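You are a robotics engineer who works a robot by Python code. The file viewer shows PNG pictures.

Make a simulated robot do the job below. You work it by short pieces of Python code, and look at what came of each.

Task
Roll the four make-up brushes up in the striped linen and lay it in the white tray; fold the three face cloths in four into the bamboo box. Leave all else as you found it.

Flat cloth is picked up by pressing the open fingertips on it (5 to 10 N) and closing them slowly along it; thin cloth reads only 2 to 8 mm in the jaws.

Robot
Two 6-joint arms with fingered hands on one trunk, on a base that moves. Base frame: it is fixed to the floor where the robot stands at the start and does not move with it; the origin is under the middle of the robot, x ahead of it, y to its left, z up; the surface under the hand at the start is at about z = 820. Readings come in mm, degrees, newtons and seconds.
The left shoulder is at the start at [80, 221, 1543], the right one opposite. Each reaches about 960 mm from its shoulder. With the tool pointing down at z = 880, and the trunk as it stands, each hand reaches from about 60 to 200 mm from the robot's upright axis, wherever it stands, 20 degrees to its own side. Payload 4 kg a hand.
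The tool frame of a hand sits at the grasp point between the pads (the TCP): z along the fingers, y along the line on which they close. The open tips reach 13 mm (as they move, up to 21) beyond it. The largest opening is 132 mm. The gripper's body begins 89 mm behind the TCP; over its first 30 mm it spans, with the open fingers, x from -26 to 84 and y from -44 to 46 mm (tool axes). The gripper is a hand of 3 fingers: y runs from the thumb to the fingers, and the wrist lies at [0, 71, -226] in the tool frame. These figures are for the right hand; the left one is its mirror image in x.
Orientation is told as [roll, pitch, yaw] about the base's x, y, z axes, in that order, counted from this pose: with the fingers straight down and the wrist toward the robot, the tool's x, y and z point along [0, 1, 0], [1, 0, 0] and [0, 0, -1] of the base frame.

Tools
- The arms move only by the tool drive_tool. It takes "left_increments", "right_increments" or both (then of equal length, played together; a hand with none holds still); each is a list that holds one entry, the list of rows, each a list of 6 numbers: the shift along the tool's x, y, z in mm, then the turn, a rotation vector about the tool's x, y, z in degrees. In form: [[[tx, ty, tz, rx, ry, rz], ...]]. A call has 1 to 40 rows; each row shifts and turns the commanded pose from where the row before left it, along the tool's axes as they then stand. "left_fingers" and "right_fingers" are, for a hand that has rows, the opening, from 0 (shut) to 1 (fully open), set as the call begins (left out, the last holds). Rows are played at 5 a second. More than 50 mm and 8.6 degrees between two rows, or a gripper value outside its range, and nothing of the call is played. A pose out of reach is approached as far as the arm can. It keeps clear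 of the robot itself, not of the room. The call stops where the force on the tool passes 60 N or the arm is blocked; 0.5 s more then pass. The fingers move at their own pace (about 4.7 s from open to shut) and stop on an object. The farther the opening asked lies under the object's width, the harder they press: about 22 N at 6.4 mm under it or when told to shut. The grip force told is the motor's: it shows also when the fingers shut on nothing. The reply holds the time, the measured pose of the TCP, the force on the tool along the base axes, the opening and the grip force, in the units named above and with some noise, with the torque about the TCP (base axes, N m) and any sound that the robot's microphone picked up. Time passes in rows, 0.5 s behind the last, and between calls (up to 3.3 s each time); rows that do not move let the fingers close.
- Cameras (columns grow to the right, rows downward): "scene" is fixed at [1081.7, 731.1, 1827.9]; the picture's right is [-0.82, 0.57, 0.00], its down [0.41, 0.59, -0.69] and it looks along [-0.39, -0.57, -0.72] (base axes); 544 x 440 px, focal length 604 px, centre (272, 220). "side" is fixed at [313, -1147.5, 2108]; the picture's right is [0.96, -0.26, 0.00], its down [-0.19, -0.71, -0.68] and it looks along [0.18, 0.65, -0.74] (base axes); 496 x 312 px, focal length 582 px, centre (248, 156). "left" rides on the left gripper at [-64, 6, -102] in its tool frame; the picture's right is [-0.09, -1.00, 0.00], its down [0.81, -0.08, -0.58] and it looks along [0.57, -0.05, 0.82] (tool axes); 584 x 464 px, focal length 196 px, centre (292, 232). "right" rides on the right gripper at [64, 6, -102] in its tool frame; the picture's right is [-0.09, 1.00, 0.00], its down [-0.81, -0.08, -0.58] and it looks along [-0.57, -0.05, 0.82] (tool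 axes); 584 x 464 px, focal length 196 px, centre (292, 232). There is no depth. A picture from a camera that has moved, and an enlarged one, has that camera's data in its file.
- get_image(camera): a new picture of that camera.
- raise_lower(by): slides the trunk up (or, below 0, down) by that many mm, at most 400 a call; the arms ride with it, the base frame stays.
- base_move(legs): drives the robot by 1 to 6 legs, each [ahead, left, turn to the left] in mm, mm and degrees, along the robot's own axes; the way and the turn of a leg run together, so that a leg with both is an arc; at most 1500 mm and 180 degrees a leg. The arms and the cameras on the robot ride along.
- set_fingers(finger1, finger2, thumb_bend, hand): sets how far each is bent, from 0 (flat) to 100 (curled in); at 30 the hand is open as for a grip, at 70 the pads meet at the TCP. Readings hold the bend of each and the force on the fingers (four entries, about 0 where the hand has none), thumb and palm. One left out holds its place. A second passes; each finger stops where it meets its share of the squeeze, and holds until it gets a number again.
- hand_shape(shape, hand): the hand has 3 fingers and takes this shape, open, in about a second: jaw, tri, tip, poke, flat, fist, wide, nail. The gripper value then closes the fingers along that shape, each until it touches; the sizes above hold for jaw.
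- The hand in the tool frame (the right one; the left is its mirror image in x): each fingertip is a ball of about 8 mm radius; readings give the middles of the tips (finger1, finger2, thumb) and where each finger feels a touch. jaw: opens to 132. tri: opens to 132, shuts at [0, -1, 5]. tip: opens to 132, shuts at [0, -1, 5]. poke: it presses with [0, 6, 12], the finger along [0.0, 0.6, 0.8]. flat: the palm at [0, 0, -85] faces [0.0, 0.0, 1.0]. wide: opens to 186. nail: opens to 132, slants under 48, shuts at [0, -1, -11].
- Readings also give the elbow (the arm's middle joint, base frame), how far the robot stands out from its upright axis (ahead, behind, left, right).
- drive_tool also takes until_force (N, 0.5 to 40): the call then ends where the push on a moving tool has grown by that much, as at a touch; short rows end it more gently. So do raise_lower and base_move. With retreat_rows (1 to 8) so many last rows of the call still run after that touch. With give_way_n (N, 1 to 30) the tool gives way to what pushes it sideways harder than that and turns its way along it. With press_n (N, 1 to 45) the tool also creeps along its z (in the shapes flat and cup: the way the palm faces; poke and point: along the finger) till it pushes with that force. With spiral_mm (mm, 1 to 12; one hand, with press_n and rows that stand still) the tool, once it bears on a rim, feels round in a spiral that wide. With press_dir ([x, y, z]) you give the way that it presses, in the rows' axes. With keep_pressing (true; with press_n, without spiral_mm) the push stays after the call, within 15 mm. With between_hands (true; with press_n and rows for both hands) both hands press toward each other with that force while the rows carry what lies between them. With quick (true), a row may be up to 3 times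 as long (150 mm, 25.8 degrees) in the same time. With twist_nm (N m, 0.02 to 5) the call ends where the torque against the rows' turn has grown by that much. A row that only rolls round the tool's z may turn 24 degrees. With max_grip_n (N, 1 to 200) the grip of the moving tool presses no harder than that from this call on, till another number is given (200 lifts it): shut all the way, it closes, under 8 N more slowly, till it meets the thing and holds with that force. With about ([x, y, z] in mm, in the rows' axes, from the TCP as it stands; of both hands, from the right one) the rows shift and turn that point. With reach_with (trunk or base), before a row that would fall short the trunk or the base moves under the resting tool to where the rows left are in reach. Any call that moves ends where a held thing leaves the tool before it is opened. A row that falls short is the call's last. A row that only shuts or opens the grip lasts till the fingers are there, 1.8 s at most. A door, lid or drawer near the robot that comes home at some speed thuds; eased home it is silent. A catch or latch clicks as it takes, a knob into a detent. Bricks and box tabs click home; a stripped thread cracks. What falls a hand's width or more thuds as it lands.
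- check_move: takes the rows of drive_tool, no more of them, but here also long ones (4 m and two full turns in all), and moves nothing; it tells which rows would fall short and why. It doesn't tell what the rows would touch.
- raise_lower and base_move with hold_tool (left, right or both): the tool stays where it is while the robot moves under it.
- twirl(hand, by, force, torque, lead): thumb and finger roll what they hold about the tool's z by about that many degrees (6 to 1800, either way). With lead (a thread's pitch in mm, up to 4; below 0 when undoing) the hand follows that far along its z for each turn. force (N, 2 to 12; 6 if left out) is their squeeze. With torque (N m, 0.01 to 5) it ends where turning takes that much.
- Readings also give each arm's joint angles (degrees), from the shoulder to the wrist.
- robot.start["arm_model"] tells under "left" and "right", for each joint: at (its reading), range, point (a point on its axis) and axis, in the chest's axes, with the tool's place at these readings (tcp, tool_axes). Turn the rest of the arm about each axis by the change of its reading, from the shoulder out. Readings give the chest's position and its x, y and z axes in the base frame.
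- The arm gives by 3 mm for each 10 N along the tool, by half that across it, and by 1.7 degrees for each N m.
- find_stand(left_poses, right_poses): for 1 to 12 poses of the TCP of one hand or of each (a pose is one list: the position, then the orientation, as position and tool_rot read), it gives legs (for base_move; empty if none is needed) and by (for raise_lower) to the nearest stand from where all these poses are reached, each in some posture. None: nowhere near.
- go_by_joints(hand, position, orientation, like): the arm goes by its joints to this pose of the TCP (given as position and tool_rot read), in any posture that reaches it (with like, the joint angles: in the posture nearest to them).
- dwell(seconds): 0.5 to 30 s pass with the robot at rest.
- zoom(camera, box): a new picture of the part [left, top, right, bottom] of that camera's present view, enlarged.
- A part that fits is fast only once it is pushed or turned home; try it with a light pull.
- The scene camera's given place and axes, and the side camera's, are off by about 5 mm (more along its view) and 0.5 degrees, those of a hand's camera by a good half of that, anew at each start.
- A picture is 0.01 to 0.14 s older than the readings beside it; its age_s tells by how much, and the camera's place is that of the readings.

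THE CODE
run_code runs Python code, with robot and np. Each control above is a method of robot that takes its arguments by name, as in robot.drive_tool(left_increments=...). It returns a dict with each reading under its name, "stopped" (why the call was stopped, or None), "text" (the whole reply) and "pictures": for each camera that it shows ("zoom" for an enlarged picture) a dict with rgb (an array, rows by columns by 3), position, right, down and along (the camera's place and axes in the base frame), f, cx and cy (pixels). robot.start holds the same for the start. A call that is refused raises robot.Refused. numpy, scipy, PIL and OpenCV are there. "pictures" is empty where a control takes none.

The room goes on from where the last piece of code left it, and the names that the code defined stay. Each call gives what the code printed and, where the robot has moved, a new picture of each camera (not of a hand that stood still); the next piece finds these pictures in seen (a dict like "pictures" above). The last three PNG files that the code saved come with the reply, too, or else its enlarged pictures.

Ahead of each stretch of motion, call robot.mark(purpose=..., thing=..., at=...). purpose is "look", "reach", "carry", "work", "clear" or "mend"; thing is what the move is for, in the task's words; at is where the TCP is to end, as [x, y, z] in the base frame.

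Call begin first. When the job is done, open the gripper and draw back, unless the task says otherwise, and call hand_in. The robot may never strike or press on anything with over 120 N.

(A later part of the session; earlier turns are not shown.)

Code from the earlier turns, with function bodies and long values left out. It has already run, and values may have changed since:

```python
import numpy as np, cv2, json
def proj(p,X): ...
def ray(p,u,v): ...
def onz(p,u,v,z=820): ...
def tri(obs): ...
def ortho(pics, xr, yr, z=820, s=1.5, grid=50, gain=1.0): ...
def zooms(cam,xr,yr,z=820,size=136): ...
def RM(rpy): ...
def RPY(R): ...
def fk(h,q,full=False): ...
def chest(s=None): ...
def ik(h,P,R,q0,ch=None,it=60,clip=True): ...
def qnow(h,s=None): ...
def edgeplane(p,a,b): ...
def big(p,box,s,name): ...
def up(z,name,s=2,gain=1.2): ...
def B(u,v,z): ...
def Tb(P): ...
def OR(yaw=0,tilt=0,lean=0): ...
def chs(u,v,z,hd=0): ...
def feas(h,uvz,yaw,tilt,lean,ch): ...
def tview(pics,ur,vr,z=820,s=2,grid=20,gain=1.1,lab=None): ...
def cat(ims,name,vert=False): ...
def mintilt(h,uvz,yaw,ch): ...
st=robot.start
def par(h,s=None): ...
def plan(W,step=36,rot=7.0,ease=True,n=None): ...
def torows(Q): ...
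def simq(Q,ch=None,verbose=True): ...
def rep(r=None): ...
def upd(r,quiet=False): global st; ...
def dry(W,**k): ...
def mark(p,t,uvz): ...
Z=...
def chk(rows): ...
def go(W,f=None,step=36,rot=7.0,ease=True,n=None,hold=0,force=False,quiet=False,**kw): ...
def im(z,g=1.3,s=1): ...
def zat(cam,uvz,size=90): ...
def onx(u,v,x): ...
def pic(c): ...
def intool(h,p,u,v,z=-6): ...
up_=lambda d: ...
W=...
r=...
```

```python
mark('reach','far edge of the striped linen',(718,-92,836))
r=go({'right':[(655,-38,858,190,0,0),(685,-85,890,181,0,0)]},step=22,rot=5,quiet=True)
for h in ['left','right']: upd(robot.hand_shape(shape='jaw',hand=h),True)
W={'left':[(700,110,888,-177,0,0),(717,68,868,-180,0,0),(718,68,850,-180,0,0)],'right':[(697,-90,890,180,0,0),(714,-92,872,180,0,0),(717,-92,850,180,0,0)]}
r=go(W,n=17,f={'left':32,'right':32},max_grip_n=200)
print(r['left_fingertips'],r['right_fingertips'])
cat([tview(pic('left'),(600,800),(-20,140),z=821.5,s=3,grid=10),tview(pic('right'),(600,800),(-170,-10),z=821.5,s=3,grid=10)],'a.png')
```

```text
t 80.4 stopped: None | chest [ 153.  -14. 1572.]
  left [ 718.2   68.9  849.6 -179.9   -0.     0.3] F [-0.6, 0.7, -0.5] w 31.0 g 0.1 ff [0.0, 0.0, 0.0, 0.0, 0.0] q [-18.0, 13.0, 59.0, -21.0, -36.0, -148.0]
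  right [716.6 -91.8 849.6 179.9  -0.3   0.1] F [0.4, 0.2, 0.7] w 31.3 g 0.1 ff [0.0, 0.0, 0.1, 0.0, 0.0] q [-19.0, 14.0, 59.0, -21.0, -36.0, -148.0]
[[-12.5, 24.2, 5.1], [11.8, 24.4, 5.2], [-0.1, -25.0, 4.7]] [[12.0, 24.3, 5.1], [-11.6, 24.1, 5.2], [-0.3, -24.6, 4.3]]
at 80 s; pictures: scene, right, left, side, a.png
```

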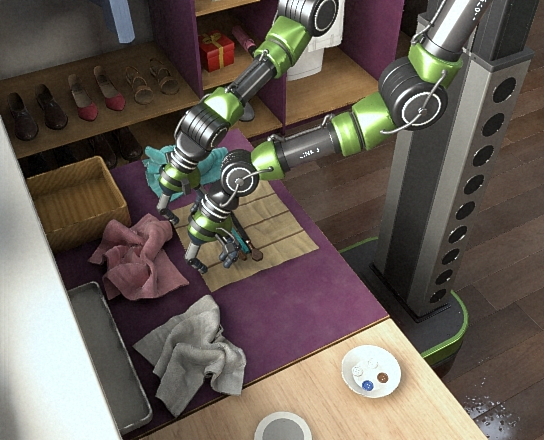

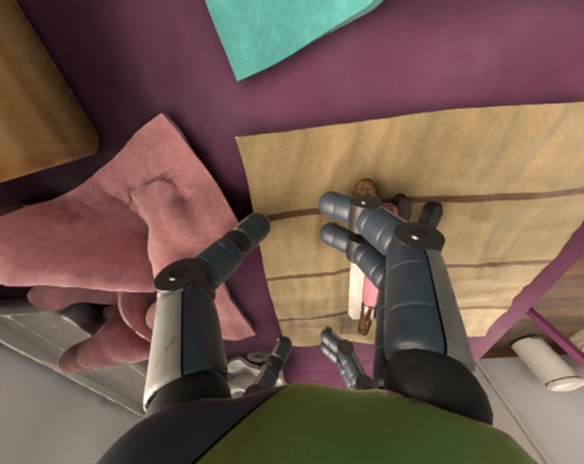

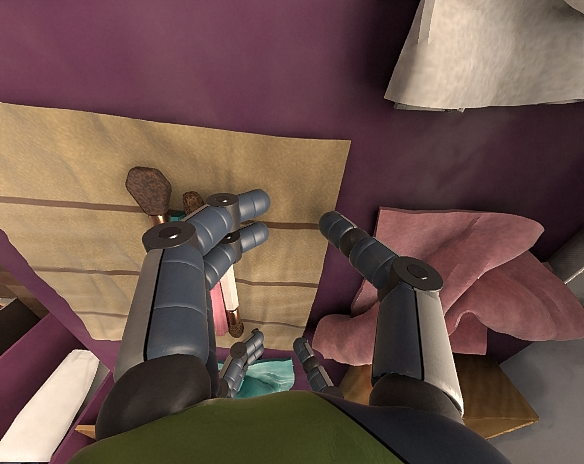

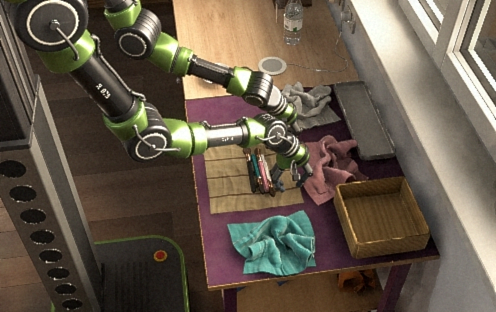

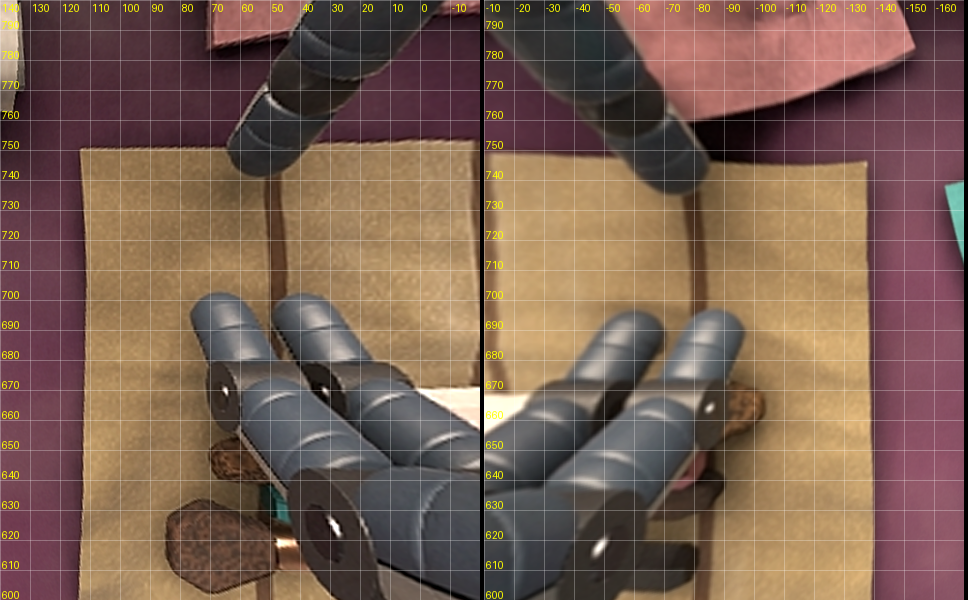

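```python
def press(hs,n,rows=4,**k):
    return upd(robot.drive_tool(**{h+'_increments':[[Z]*rows] for h in hs},press_n=n,**k))
def shut(hs,n,rows=7,**k):
    return upd(robot.drive_tool(**{h+'_increments':[[Z]*rows] for h in hs},**{h+'_fingers':0 for h in hs},press_n=n,**k))
def tipzoom(h,g=1.3): return im(robot.zoom(camera=h,box=[202,140,382,283])['pictures']['zoom'],g)
LR=['left','right']
r=go({'left':[(718,68,838.5,-180,0,0)],'right':[(718,-92,838.5,180,0,0)]},step=8,quiet=True)
r=press(LR,7)
r=shut(LR,7);print(r['left_fingertips'],r['right_fingertips'],r.get('left_touch'),r.get('right_touch'))
cat([tipzoom('left'),tipzoom('right')],'a.png')
```

```text
t 83.0 stopped: None | chest [ 150.  -14. 1572.]
  left [ 719.    67.2  834.5 -179.9    0.4    0. ] F [-1.4, 2.2, 8.6] w 32.4 g 0.1 ff [0.0, 0.1, 0.0, 0.1, 0.0] q [-18.0, 15.0, 53.0, -23.0, -32.0, -146.0]
  right [718.6 -91.7 834.6 179.9   0.3  -0.1] F [-1.9, -1.1, 9.1] w 32.0 g 0.1 ff [0.1, 0.1, 0.0, 0.1, 0.0] q [-19.0, 16.0, 53.0, -24.0, -32.0, -145.0]
t 86.9 stopped: None | chest [ 151.  -14. 1572.]
  left [ 719.8   66.4  834.7 -179.9    0.6   -0.1] F [-1.7, -1.7, 6.9] w 0.0 g 21.9 ff [0.0, 0.0, 0.1, 0.0, 0.0] q [-18.0, 15.0, 54.0, -23.0, -32.0, -145.0]
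  right [719.4 -90.9 834.4 179.9   0.2  -0.1] F [-0.8, 2.9, 5.9] w 0.0 g 22.3 ff [0.1, 0.1, 0.0, 0.0, 0.0] q [-19.0, 16.0, 53.0, -24.0, -32.0, -145.0]
[[-11.7, 5.4, 5.1], [12.6, 5.6, 5.1], [-0.4, -5.6, 3.4]] [[11.6, 5.6, 4.6], [-11.8, 4.1, 4.1], [0.2, -6.7, 3.8]] None None
at 87 s; pictures: scene, right, left, side, a.png
```

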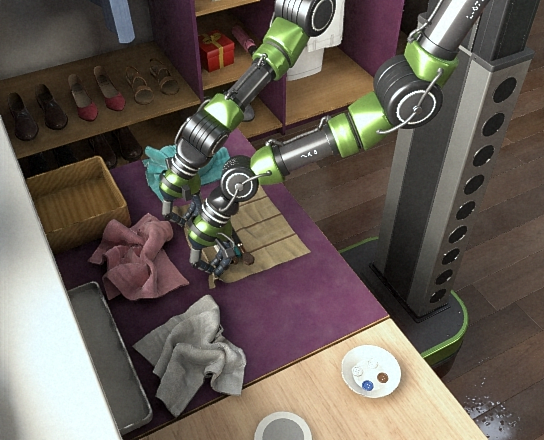

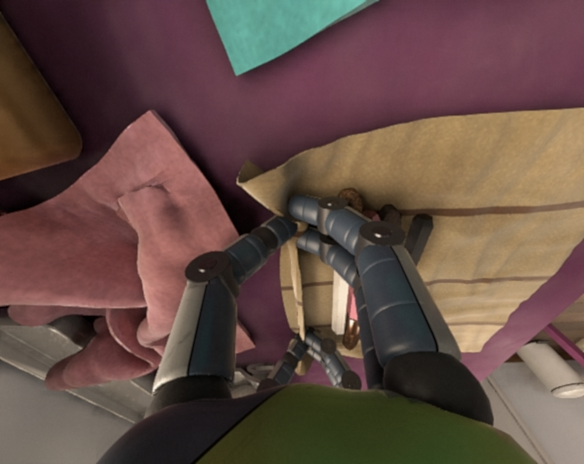

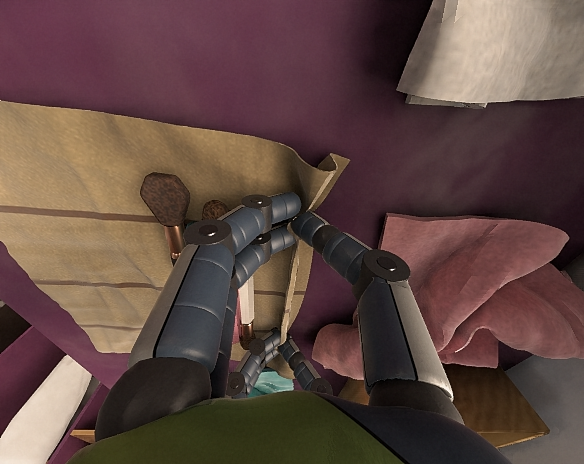

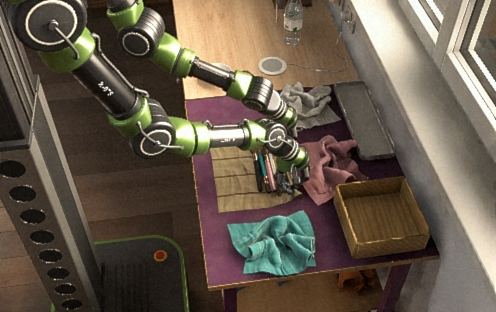

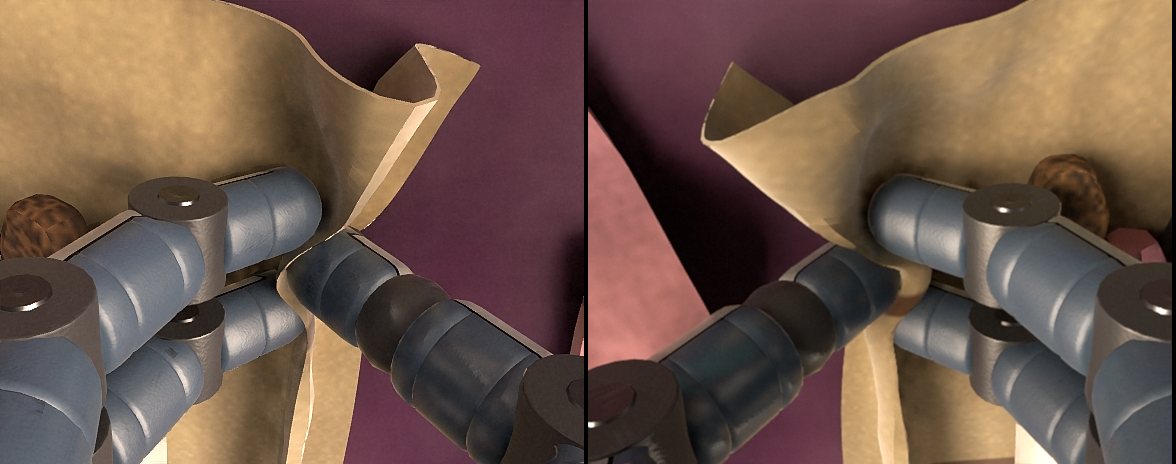

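```python
mark('work','roll the striped linen over the brushes',(652,-92,860))
def two(pts,vl,vr,yl=-180,yr=180,lean=0):
    return {'left':[(u,vl,z,yl,t,-lean) for u,z,t in pts],'right':[(u,vr,z,yr,t,lean) for u,z,t in pts]}
W=two([(716,848,4),(702,862,14),(678,866,24),(655,861,30)],67,-91.5)
Q,rows=plan(W,step=8,rot=2.5);simq(Q)
r=go(W,step=8,rot=2.5)
cat([tipzoom('left'),tipzoom('right')],'a.png')
cat([im(zat('scene',(660,-12,840),150),1.2,1.2),im(zat('side',(660,-12,840),130),1.2,1.5)],'b.png')
```

```text
left 14 rows; margins [78. 59. 52. 71. 83. 27.] err 0.0 end [-29.  -7.  73. -93. -27. -76.] maxstep 8.0
right 14 rows; margins [77. 60. 51. 71. 83. 28.] err 0.0 end [-30.  -6.  72. -93. -27. -76.] maxstep 8.0
t 90.2 stopped: None | chest [ 151.  -14. 1572.]
  left [ 654.5   66.6  857.9 -180.2   29.4   -0.1] F [-0.4, -4.7, 0.4] w 0.0 g 22.0 ff [0.1, 0.0, 0.0, 0.0, 0.0] q [-29.0, -7.0, 73.0, -92.0, -27.0, -77.0]
  right [654.4 -91.3 858.4 180.2  29.8   0.4] F [1.4, 1.4, 0.1] w 0.0 g 21.9 ff [0.0, 0.1, 0.1, 0.0, 0.0] q [-30.0, -7.0, 72.0, -93.0, -27.0, -75.0]
at 90 s; pictures: scene, right, left, side, a.png, b.png
```

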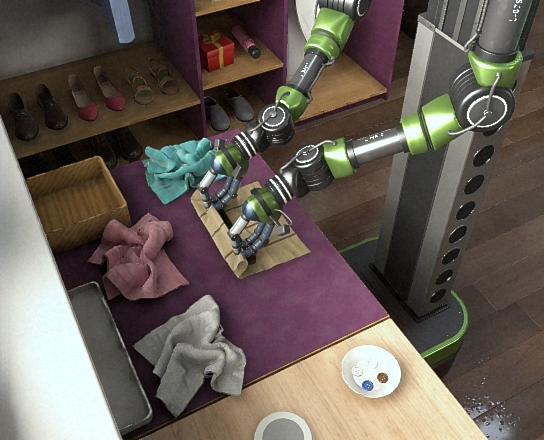

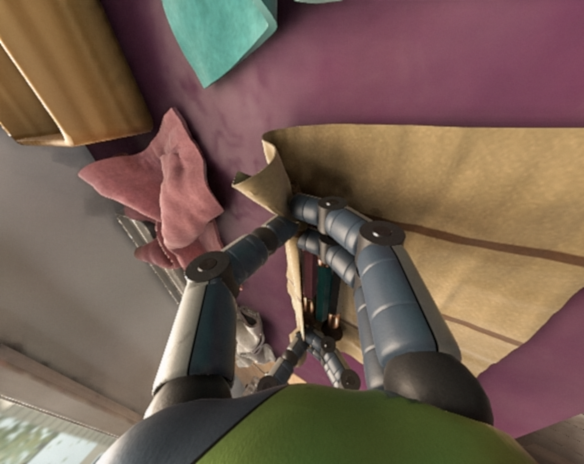

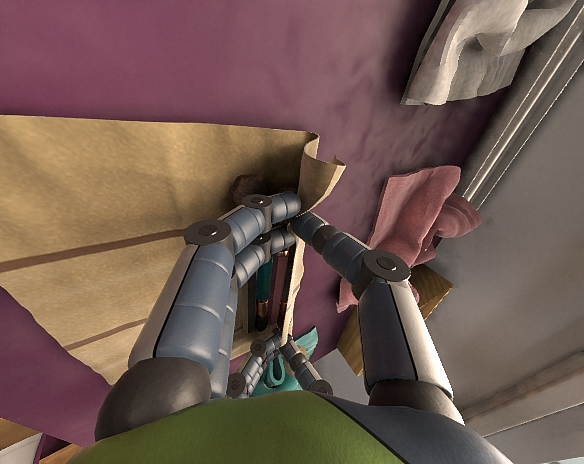

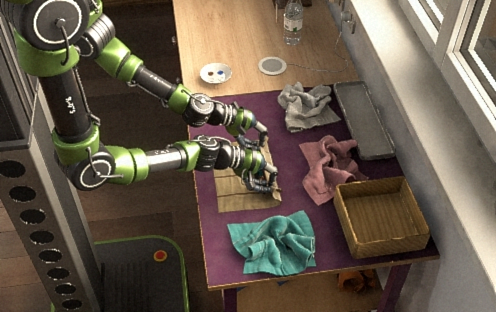

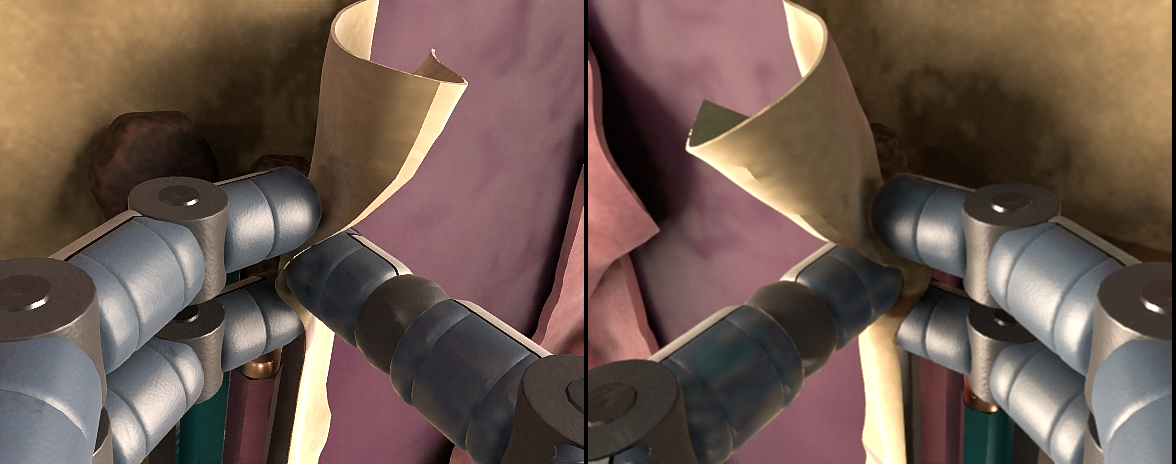

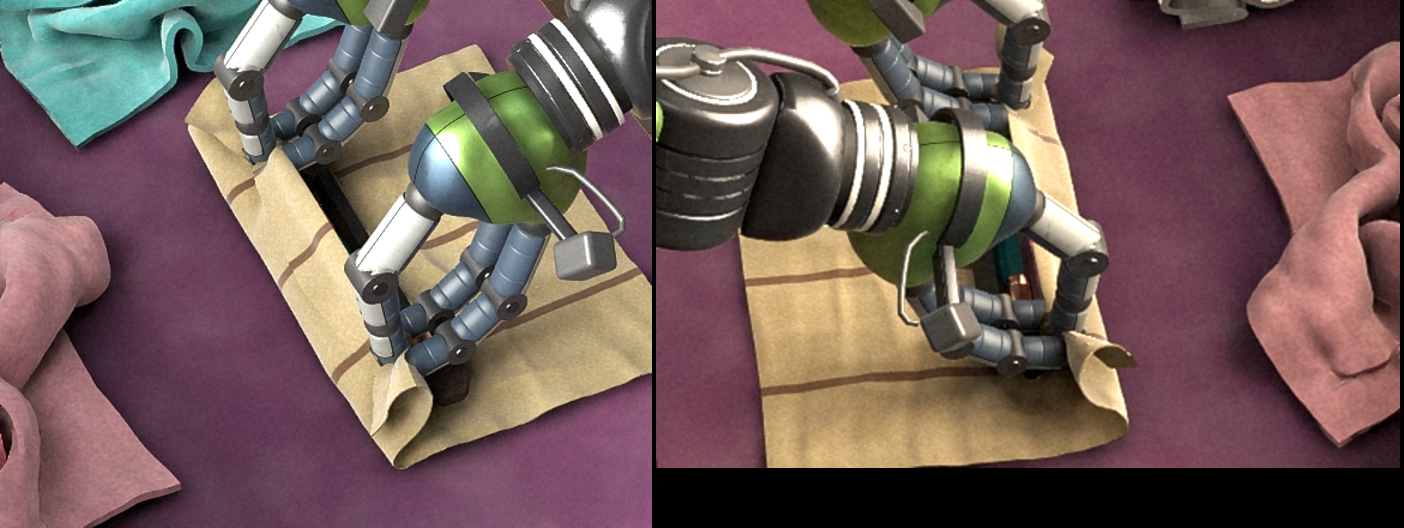

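```python
def tv(cam,ur,vr,z=821,s=2.5,grid=20,gain=1.2,size=None):
    if cam in LR: return tview(pic(cam),ur,vr,z=z,s=s,grid=grid,gain=gain)
    c=np.array([B(u,v,z) for u in ur for v in vr])
    return tview(zooms(cam,(c[:,0].min(),c[:,0].max()),(c[:,1].min(),c[:,1].max()),z=z,size=size or (110 if cam=='scene' else 96)),ur,vr,z=z,s=s,grid=grid,gain=gain)
cat([tv('scene',(480,740),(-170,140),z=828,s=2.2),tv('side',(480,740),(-170,140),z=828,s=2.2)],'a.png')
cat([tv('left',(560,740),(-120,140),z=828,s=2.5,grid=10),tv('right',(560,740),(-170,90),z=828,s=2.5,grid=10)],'b.png')
```

```text
at 90 s; pictures: a.png, b.png
```

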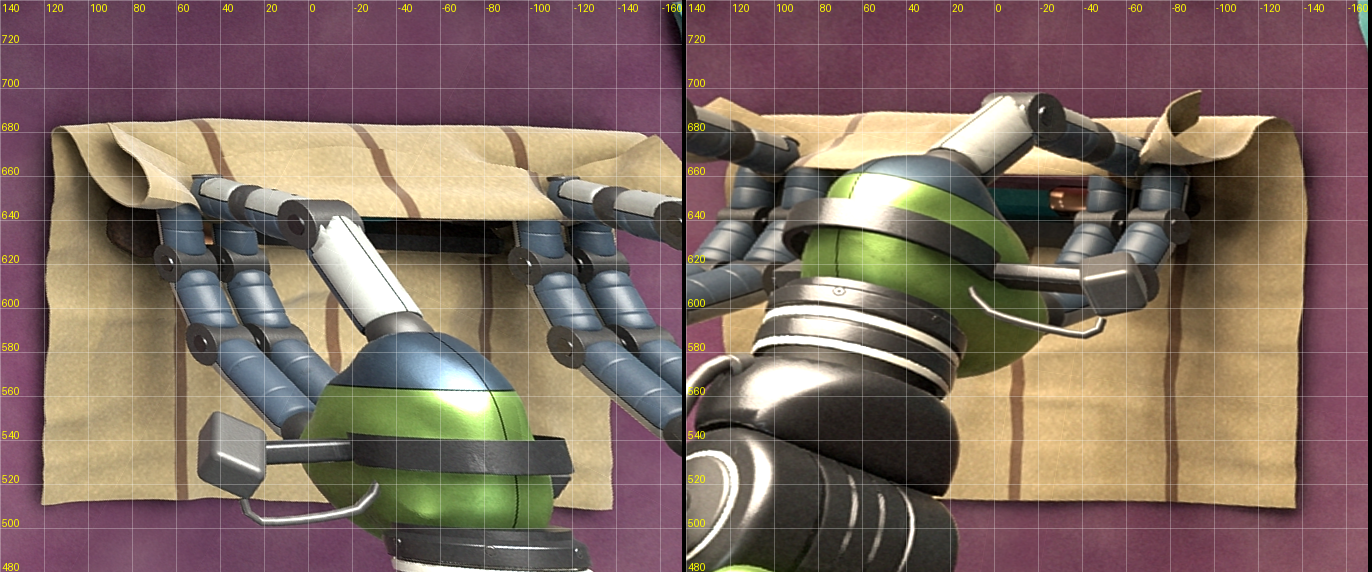

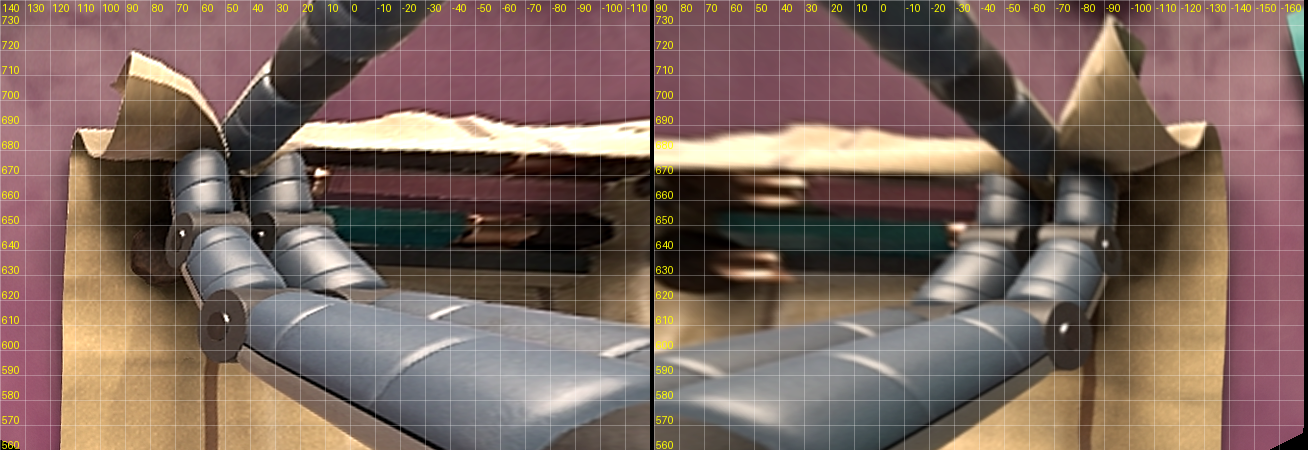

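```python
W=two([(645,859,31),(636,856,32)],66.5,-91.3)
r=go(W,step=6,rot=2.5)
r=go(two([(634,857,32)],66.5,-91.3),n=9,f={'left':48,'right':48})
cat([tipzoom('left'),tipzoom('right')],'a.png')
cat([im(zat('scene',(660,-12,840),150),1.2,1.2),im(zat('side',(660,-12,840),130),1.2,1.5)],'b.png')
```

```text
t 91.6 stopped: None | chest [ 151.  -14. 1572.]
  left [ 635.5   66.9  855.6 -180.    32.    -0.2] F [-0.1, -5.7, 0.5] w 0.0 g 22.5 ff [0.0, 0.1, 0.1, 0.0, 0.0] q [-32.0, -10.0, 73.0, -100.0, -30.0, -68.0]
  right [636.3 -91.3 856.2 180.2  32.   -0.1] F [1.0, 1.7, 0.0] w 0.0 g 21.9 ff [0.0, 0.0, 0.0, 0.1, 0.0] q [-32.0, -9.0, 73.0, -99.0, -31.0, -69.0]
t 97.2 stopped: None | chest [ 151.  -14. 1572.]
  left [ 632.5   67.7  857.  -180.    32.     0. ] F [0.0, -1.1, -0.1] w 47.9 g 0.1 ff [0.0, 0.1, 0.1, 0.0, 0.1] q [-32.0, -10.0, 74.0, -99.0, -31.0, -69.0]
  right [633.5 -92.8 856.3 179.9  32.   -0.1] F [0.4, -2.4, 0.3] w 49.3 g 0.1 ff [0.1, 0.0, 0.0, 0.1, 0.0] q [-33.0, -9.0, 73.0, -99.0, -31.0, -69.0]
at 97 s; pictures: scene, right, left, side, a.png, b.png
```

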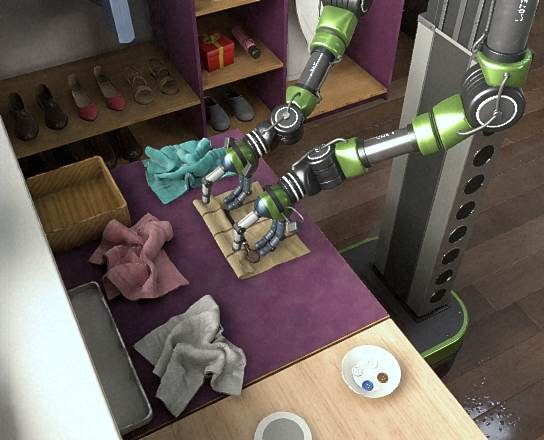

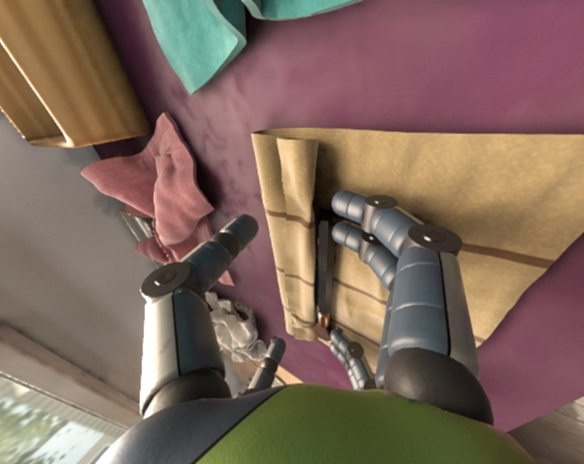

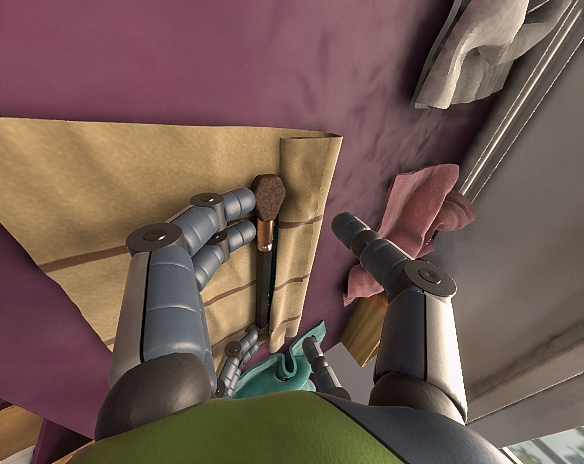

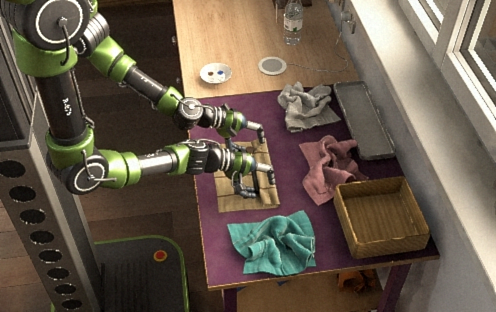

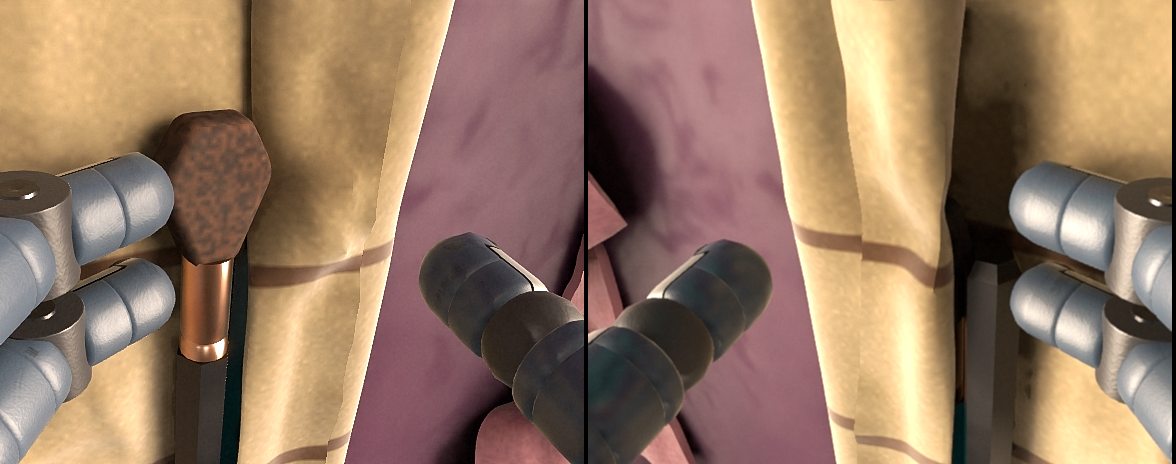

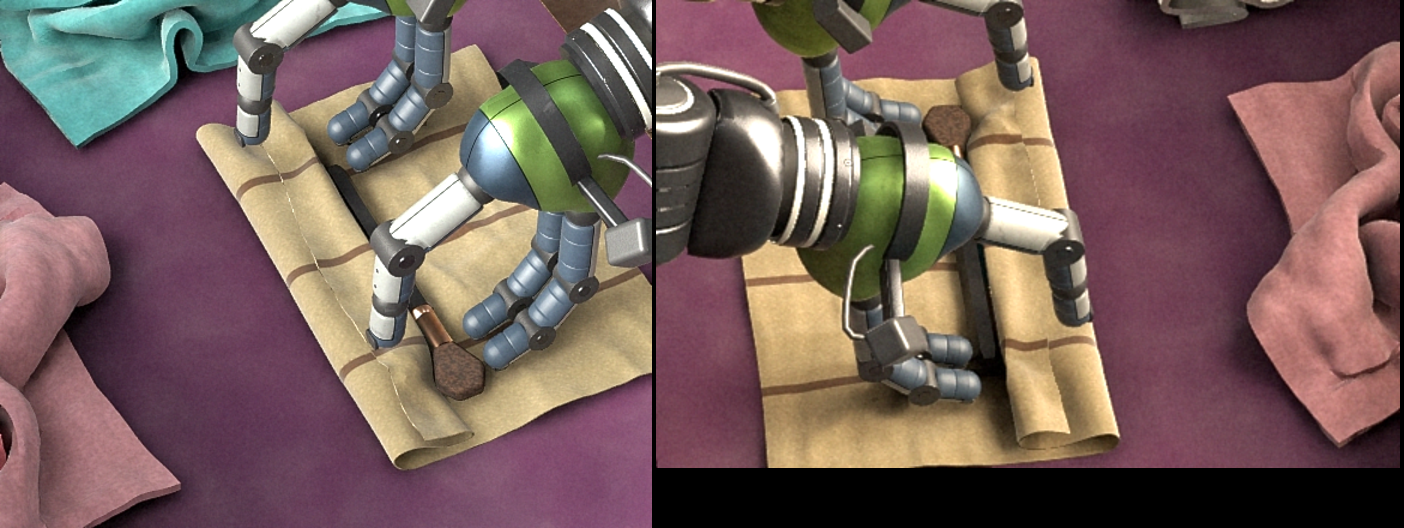

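```python
cat([im(zat('scene',(650,75,830),90),1.3,1.3),im(zat('side',(650,-110,830),82),1.3,1.4)],'a.png')
cat([tv('left',(580,720),(-60,140),z=833,s=3.2,grid=10),tv('right',(580,720),(-160,40),z=833,s=3.2,grid=10)],'b.png')
cat([tv('scene',(490,720),(-170,140),z=833,s=2.2),tv('side',(490,720),(-170,140),z=833,s=2.2)],'c.png')
```

```text
at 97 s; pictures: a.png, b.png, c.png
```

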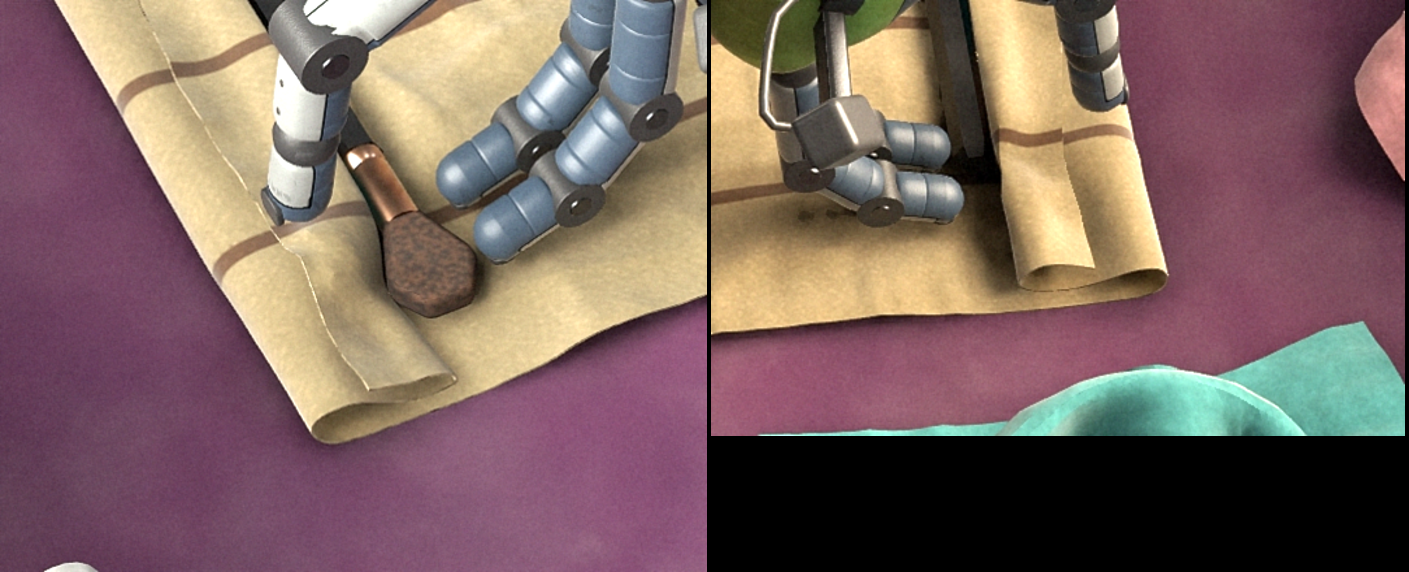

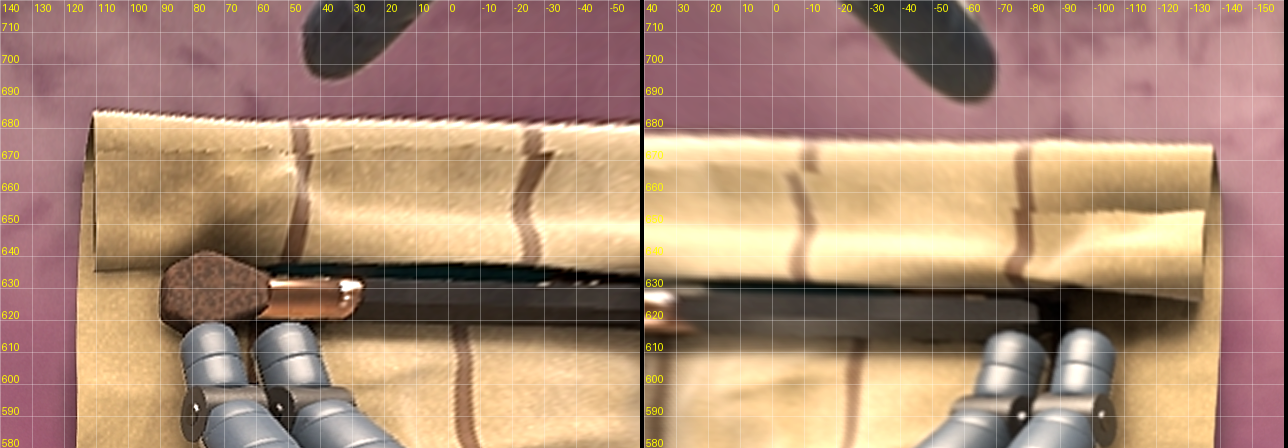

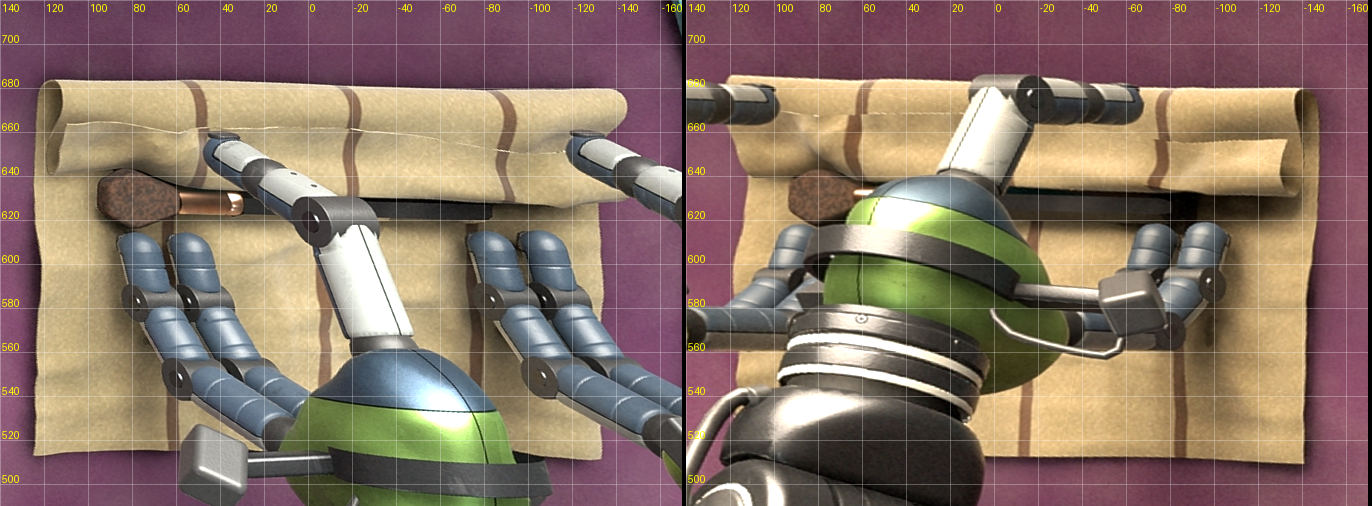

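```python
print(st['right_fingertips'])
mark('work','gather the brushes into the fold of the striped linen',(648,-15,838))
W={'left':[(625,75,880,-180,25,0),(560,140,890,-177,8,0),(545,165,890,-175,0,0),(545,166,890,-175,0,0)],
   'right':[(633,-90,878,180,24,0),(642,-45,880,180,8,0),(647,-16,868,180,0,0),(647,-15,856,180,0,0)]}
Q,rows=plan(W,step=16,rot=4);simq(Q)
r=go(W,step=16,rot=4,f={'right':80,'left':48});print(r['right_fingertips'])
tv('right',(560,720),(-160,100),z=830,s=3.2,grid=10).save('a.png')
```

```text
[[11.8, 31.4, 5.0], [-11.8, 32.6, 5.5], [0.6, -32.9, 3.8]]
left 12 rows; margins [76. 47. 48. 71. 72. 15.] err 0.0 end [ -10.  -18.   99.  -15.  -43. -157.] maxstep 13.0
right 12 rows; margins [75. 56. 64. 72. 69. 38.] err 0.0 end [ -32.    9.   66.  -30.  -43. -132.] maxstep 15.0
t 100.3 stopped: None | chest [ 151.  -13. 1572.]
  left [ 544.2  165.8  890.5 -174.8    0.2    0.2] F [-0.6, 0.3, -0.7] w 47.9 g 0.0 ff [0.0, 0.1, 0.1, 0.0, 0.0] q [-11.0, -19.0, 100.0, -16.0, -43.0, -156.0]
  right [646.7 -14.6 855.6 179.8   0.3  -0.1] F [0.6, 0.2, 0.3] w 77.8 g 0.0 ff [0.0, 0.0, 0.1, 0.0, 0.0] q [-33.0, 8.0, 67.0, -30.0, -44.0, -131.0]
[[12.0, 47.1, 5.4], [-12.0, 48.6, 4.9], [0.3, -49.3, 3.6]]
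at 100 s; pictures: scene, right, left, side, a.png
```

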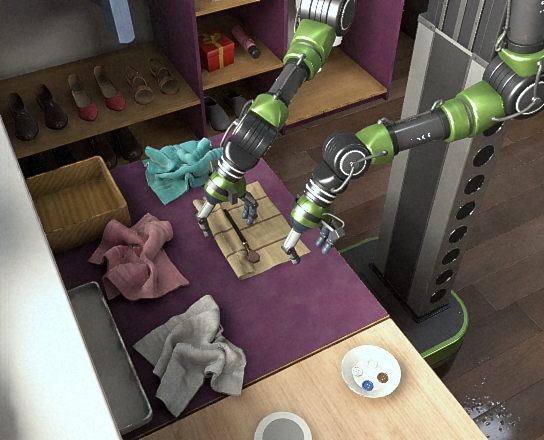

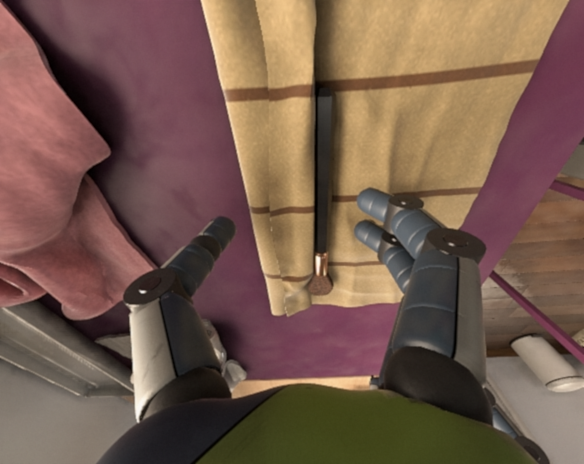

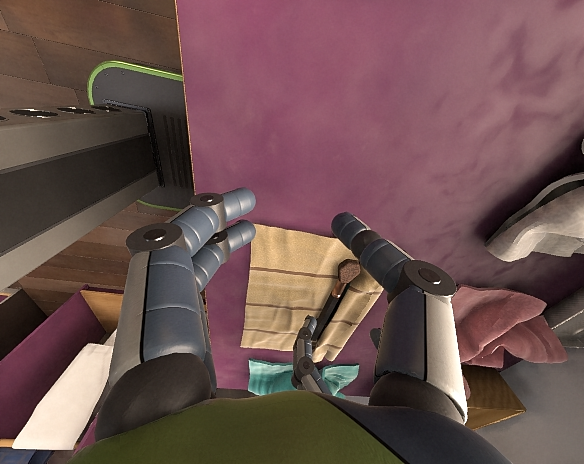

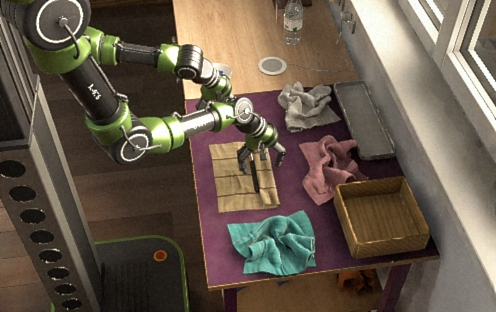

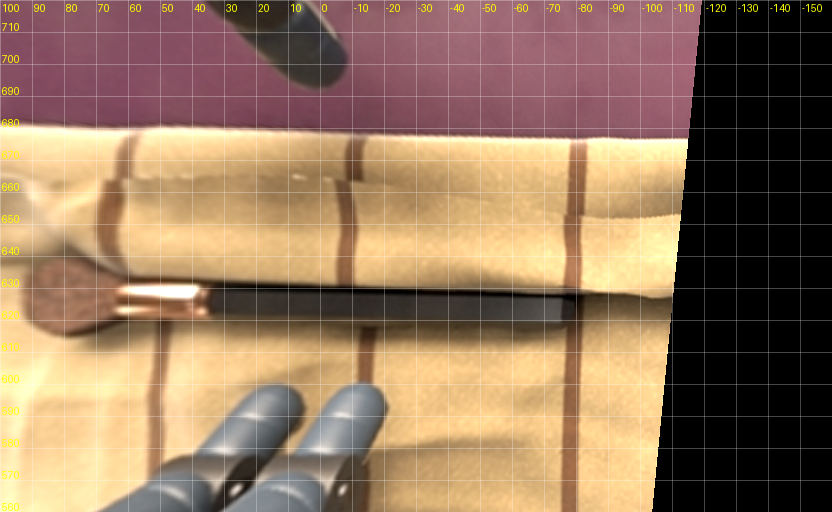

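```python
r=go({'right':[(650,-15,837.5,180,0,0)]},step=8,quiet=True,f={'right':70})
r=upd(robot.drive_tool(right_increments=[[Z]*9],right_fingers=34/132,max_grip_n=7));print(r['right_fingertips'],r.get('right_touch'))
cat([im(zat('scene',(650,0,830),130),1.3,1.3),im(zat('side',(650,-40,830),110),1.3,1.4)],'a.png')
```

```text
t 108.2 stopped: None | chest [ 151.  -13. 1572.]
  left [ 544.1  165.7  890.6 -174.8    0.3    0.2] F [-0.4, 0.3, -1.0] w 47.9 g 0.1 ff [0.0, 0.0, 0.0, 0.1, 0.1] q [-11.0, -19.0, 100.0, -16.0, -43.0, -156.0]
  right [650.3 -14.7 839.3 179.8  -0.2   0.2] F [-0.2, -0.1, 3.9] w 47.9 g 5.2 ff [2.7, 2.4, 0.0, 0.0, 0.2] q [-32.0, 10.0, 62.0, -31.0, -41.0, -129.0]
[[12.6, 32.3, 5.3], [-11.8, 32.4, 5.1], [-0.3, -32.2, 4.6]] [[12.3, 28.6, 8.5], [-11.1, 28.3, 9.3], None]
at 110 s; pictures: scene, right, side, a.png
```

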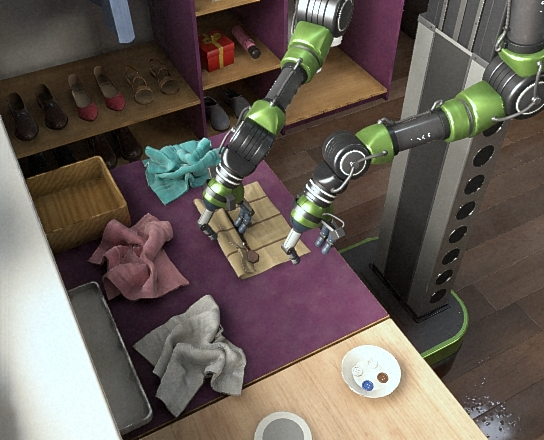

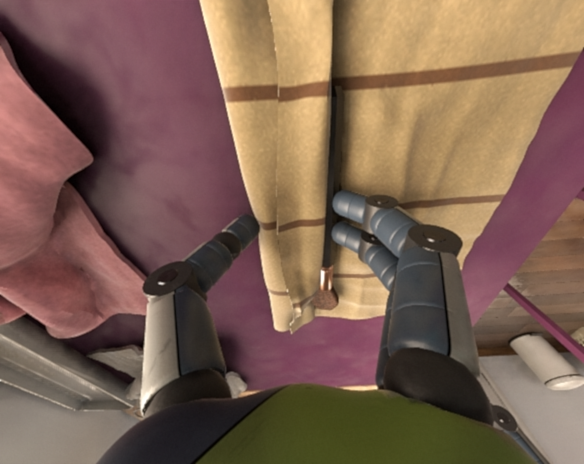

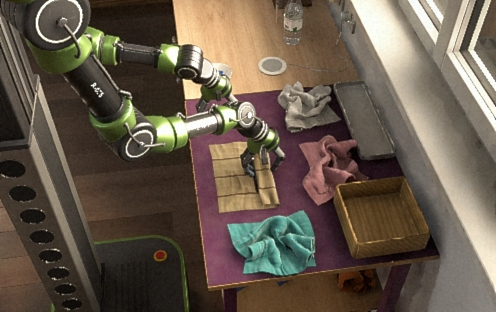

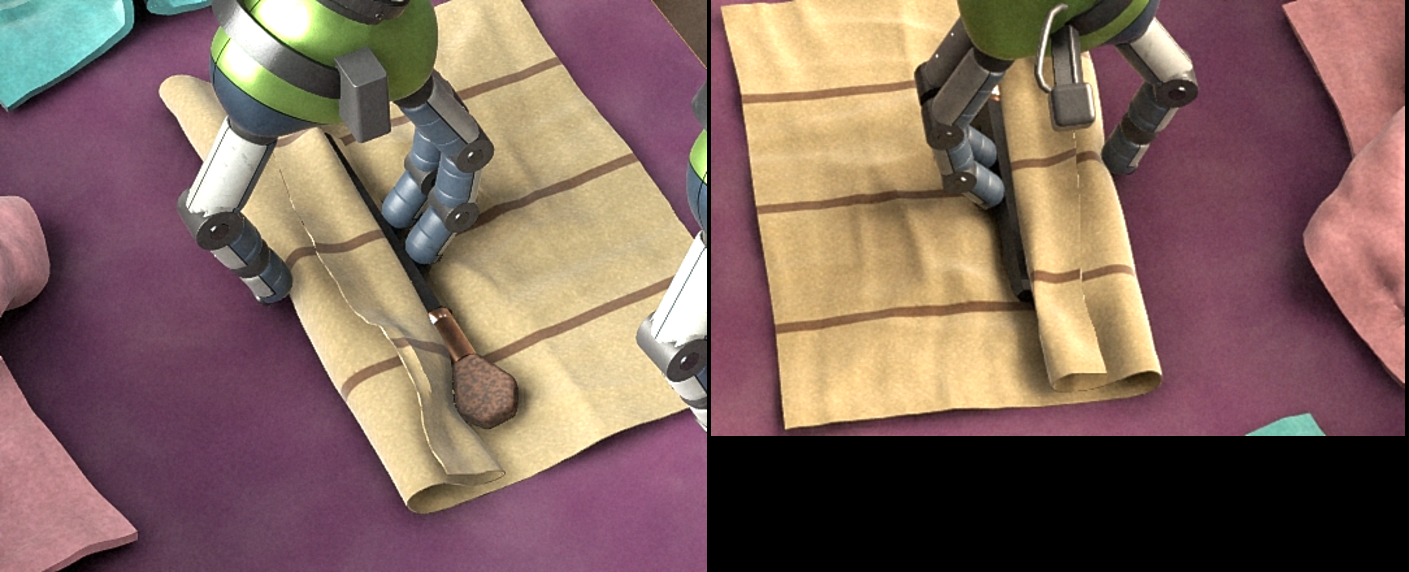

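```python
zs=zat('scene',(650,0,830),130);zd=zat('side',(650,-40,830),110);zr=robot.zoom(camera='right',box=[200,60,400,345])['pictures']['zoom']
up(zr,'a.png',s=2,gain=1.0);up(zs,'b.png',s=2,gain=1.1);up(zd,'c.png',s=2,gain=1.1)
```

```text
at 114 s; pictures: a.png, b.png, c.png
```

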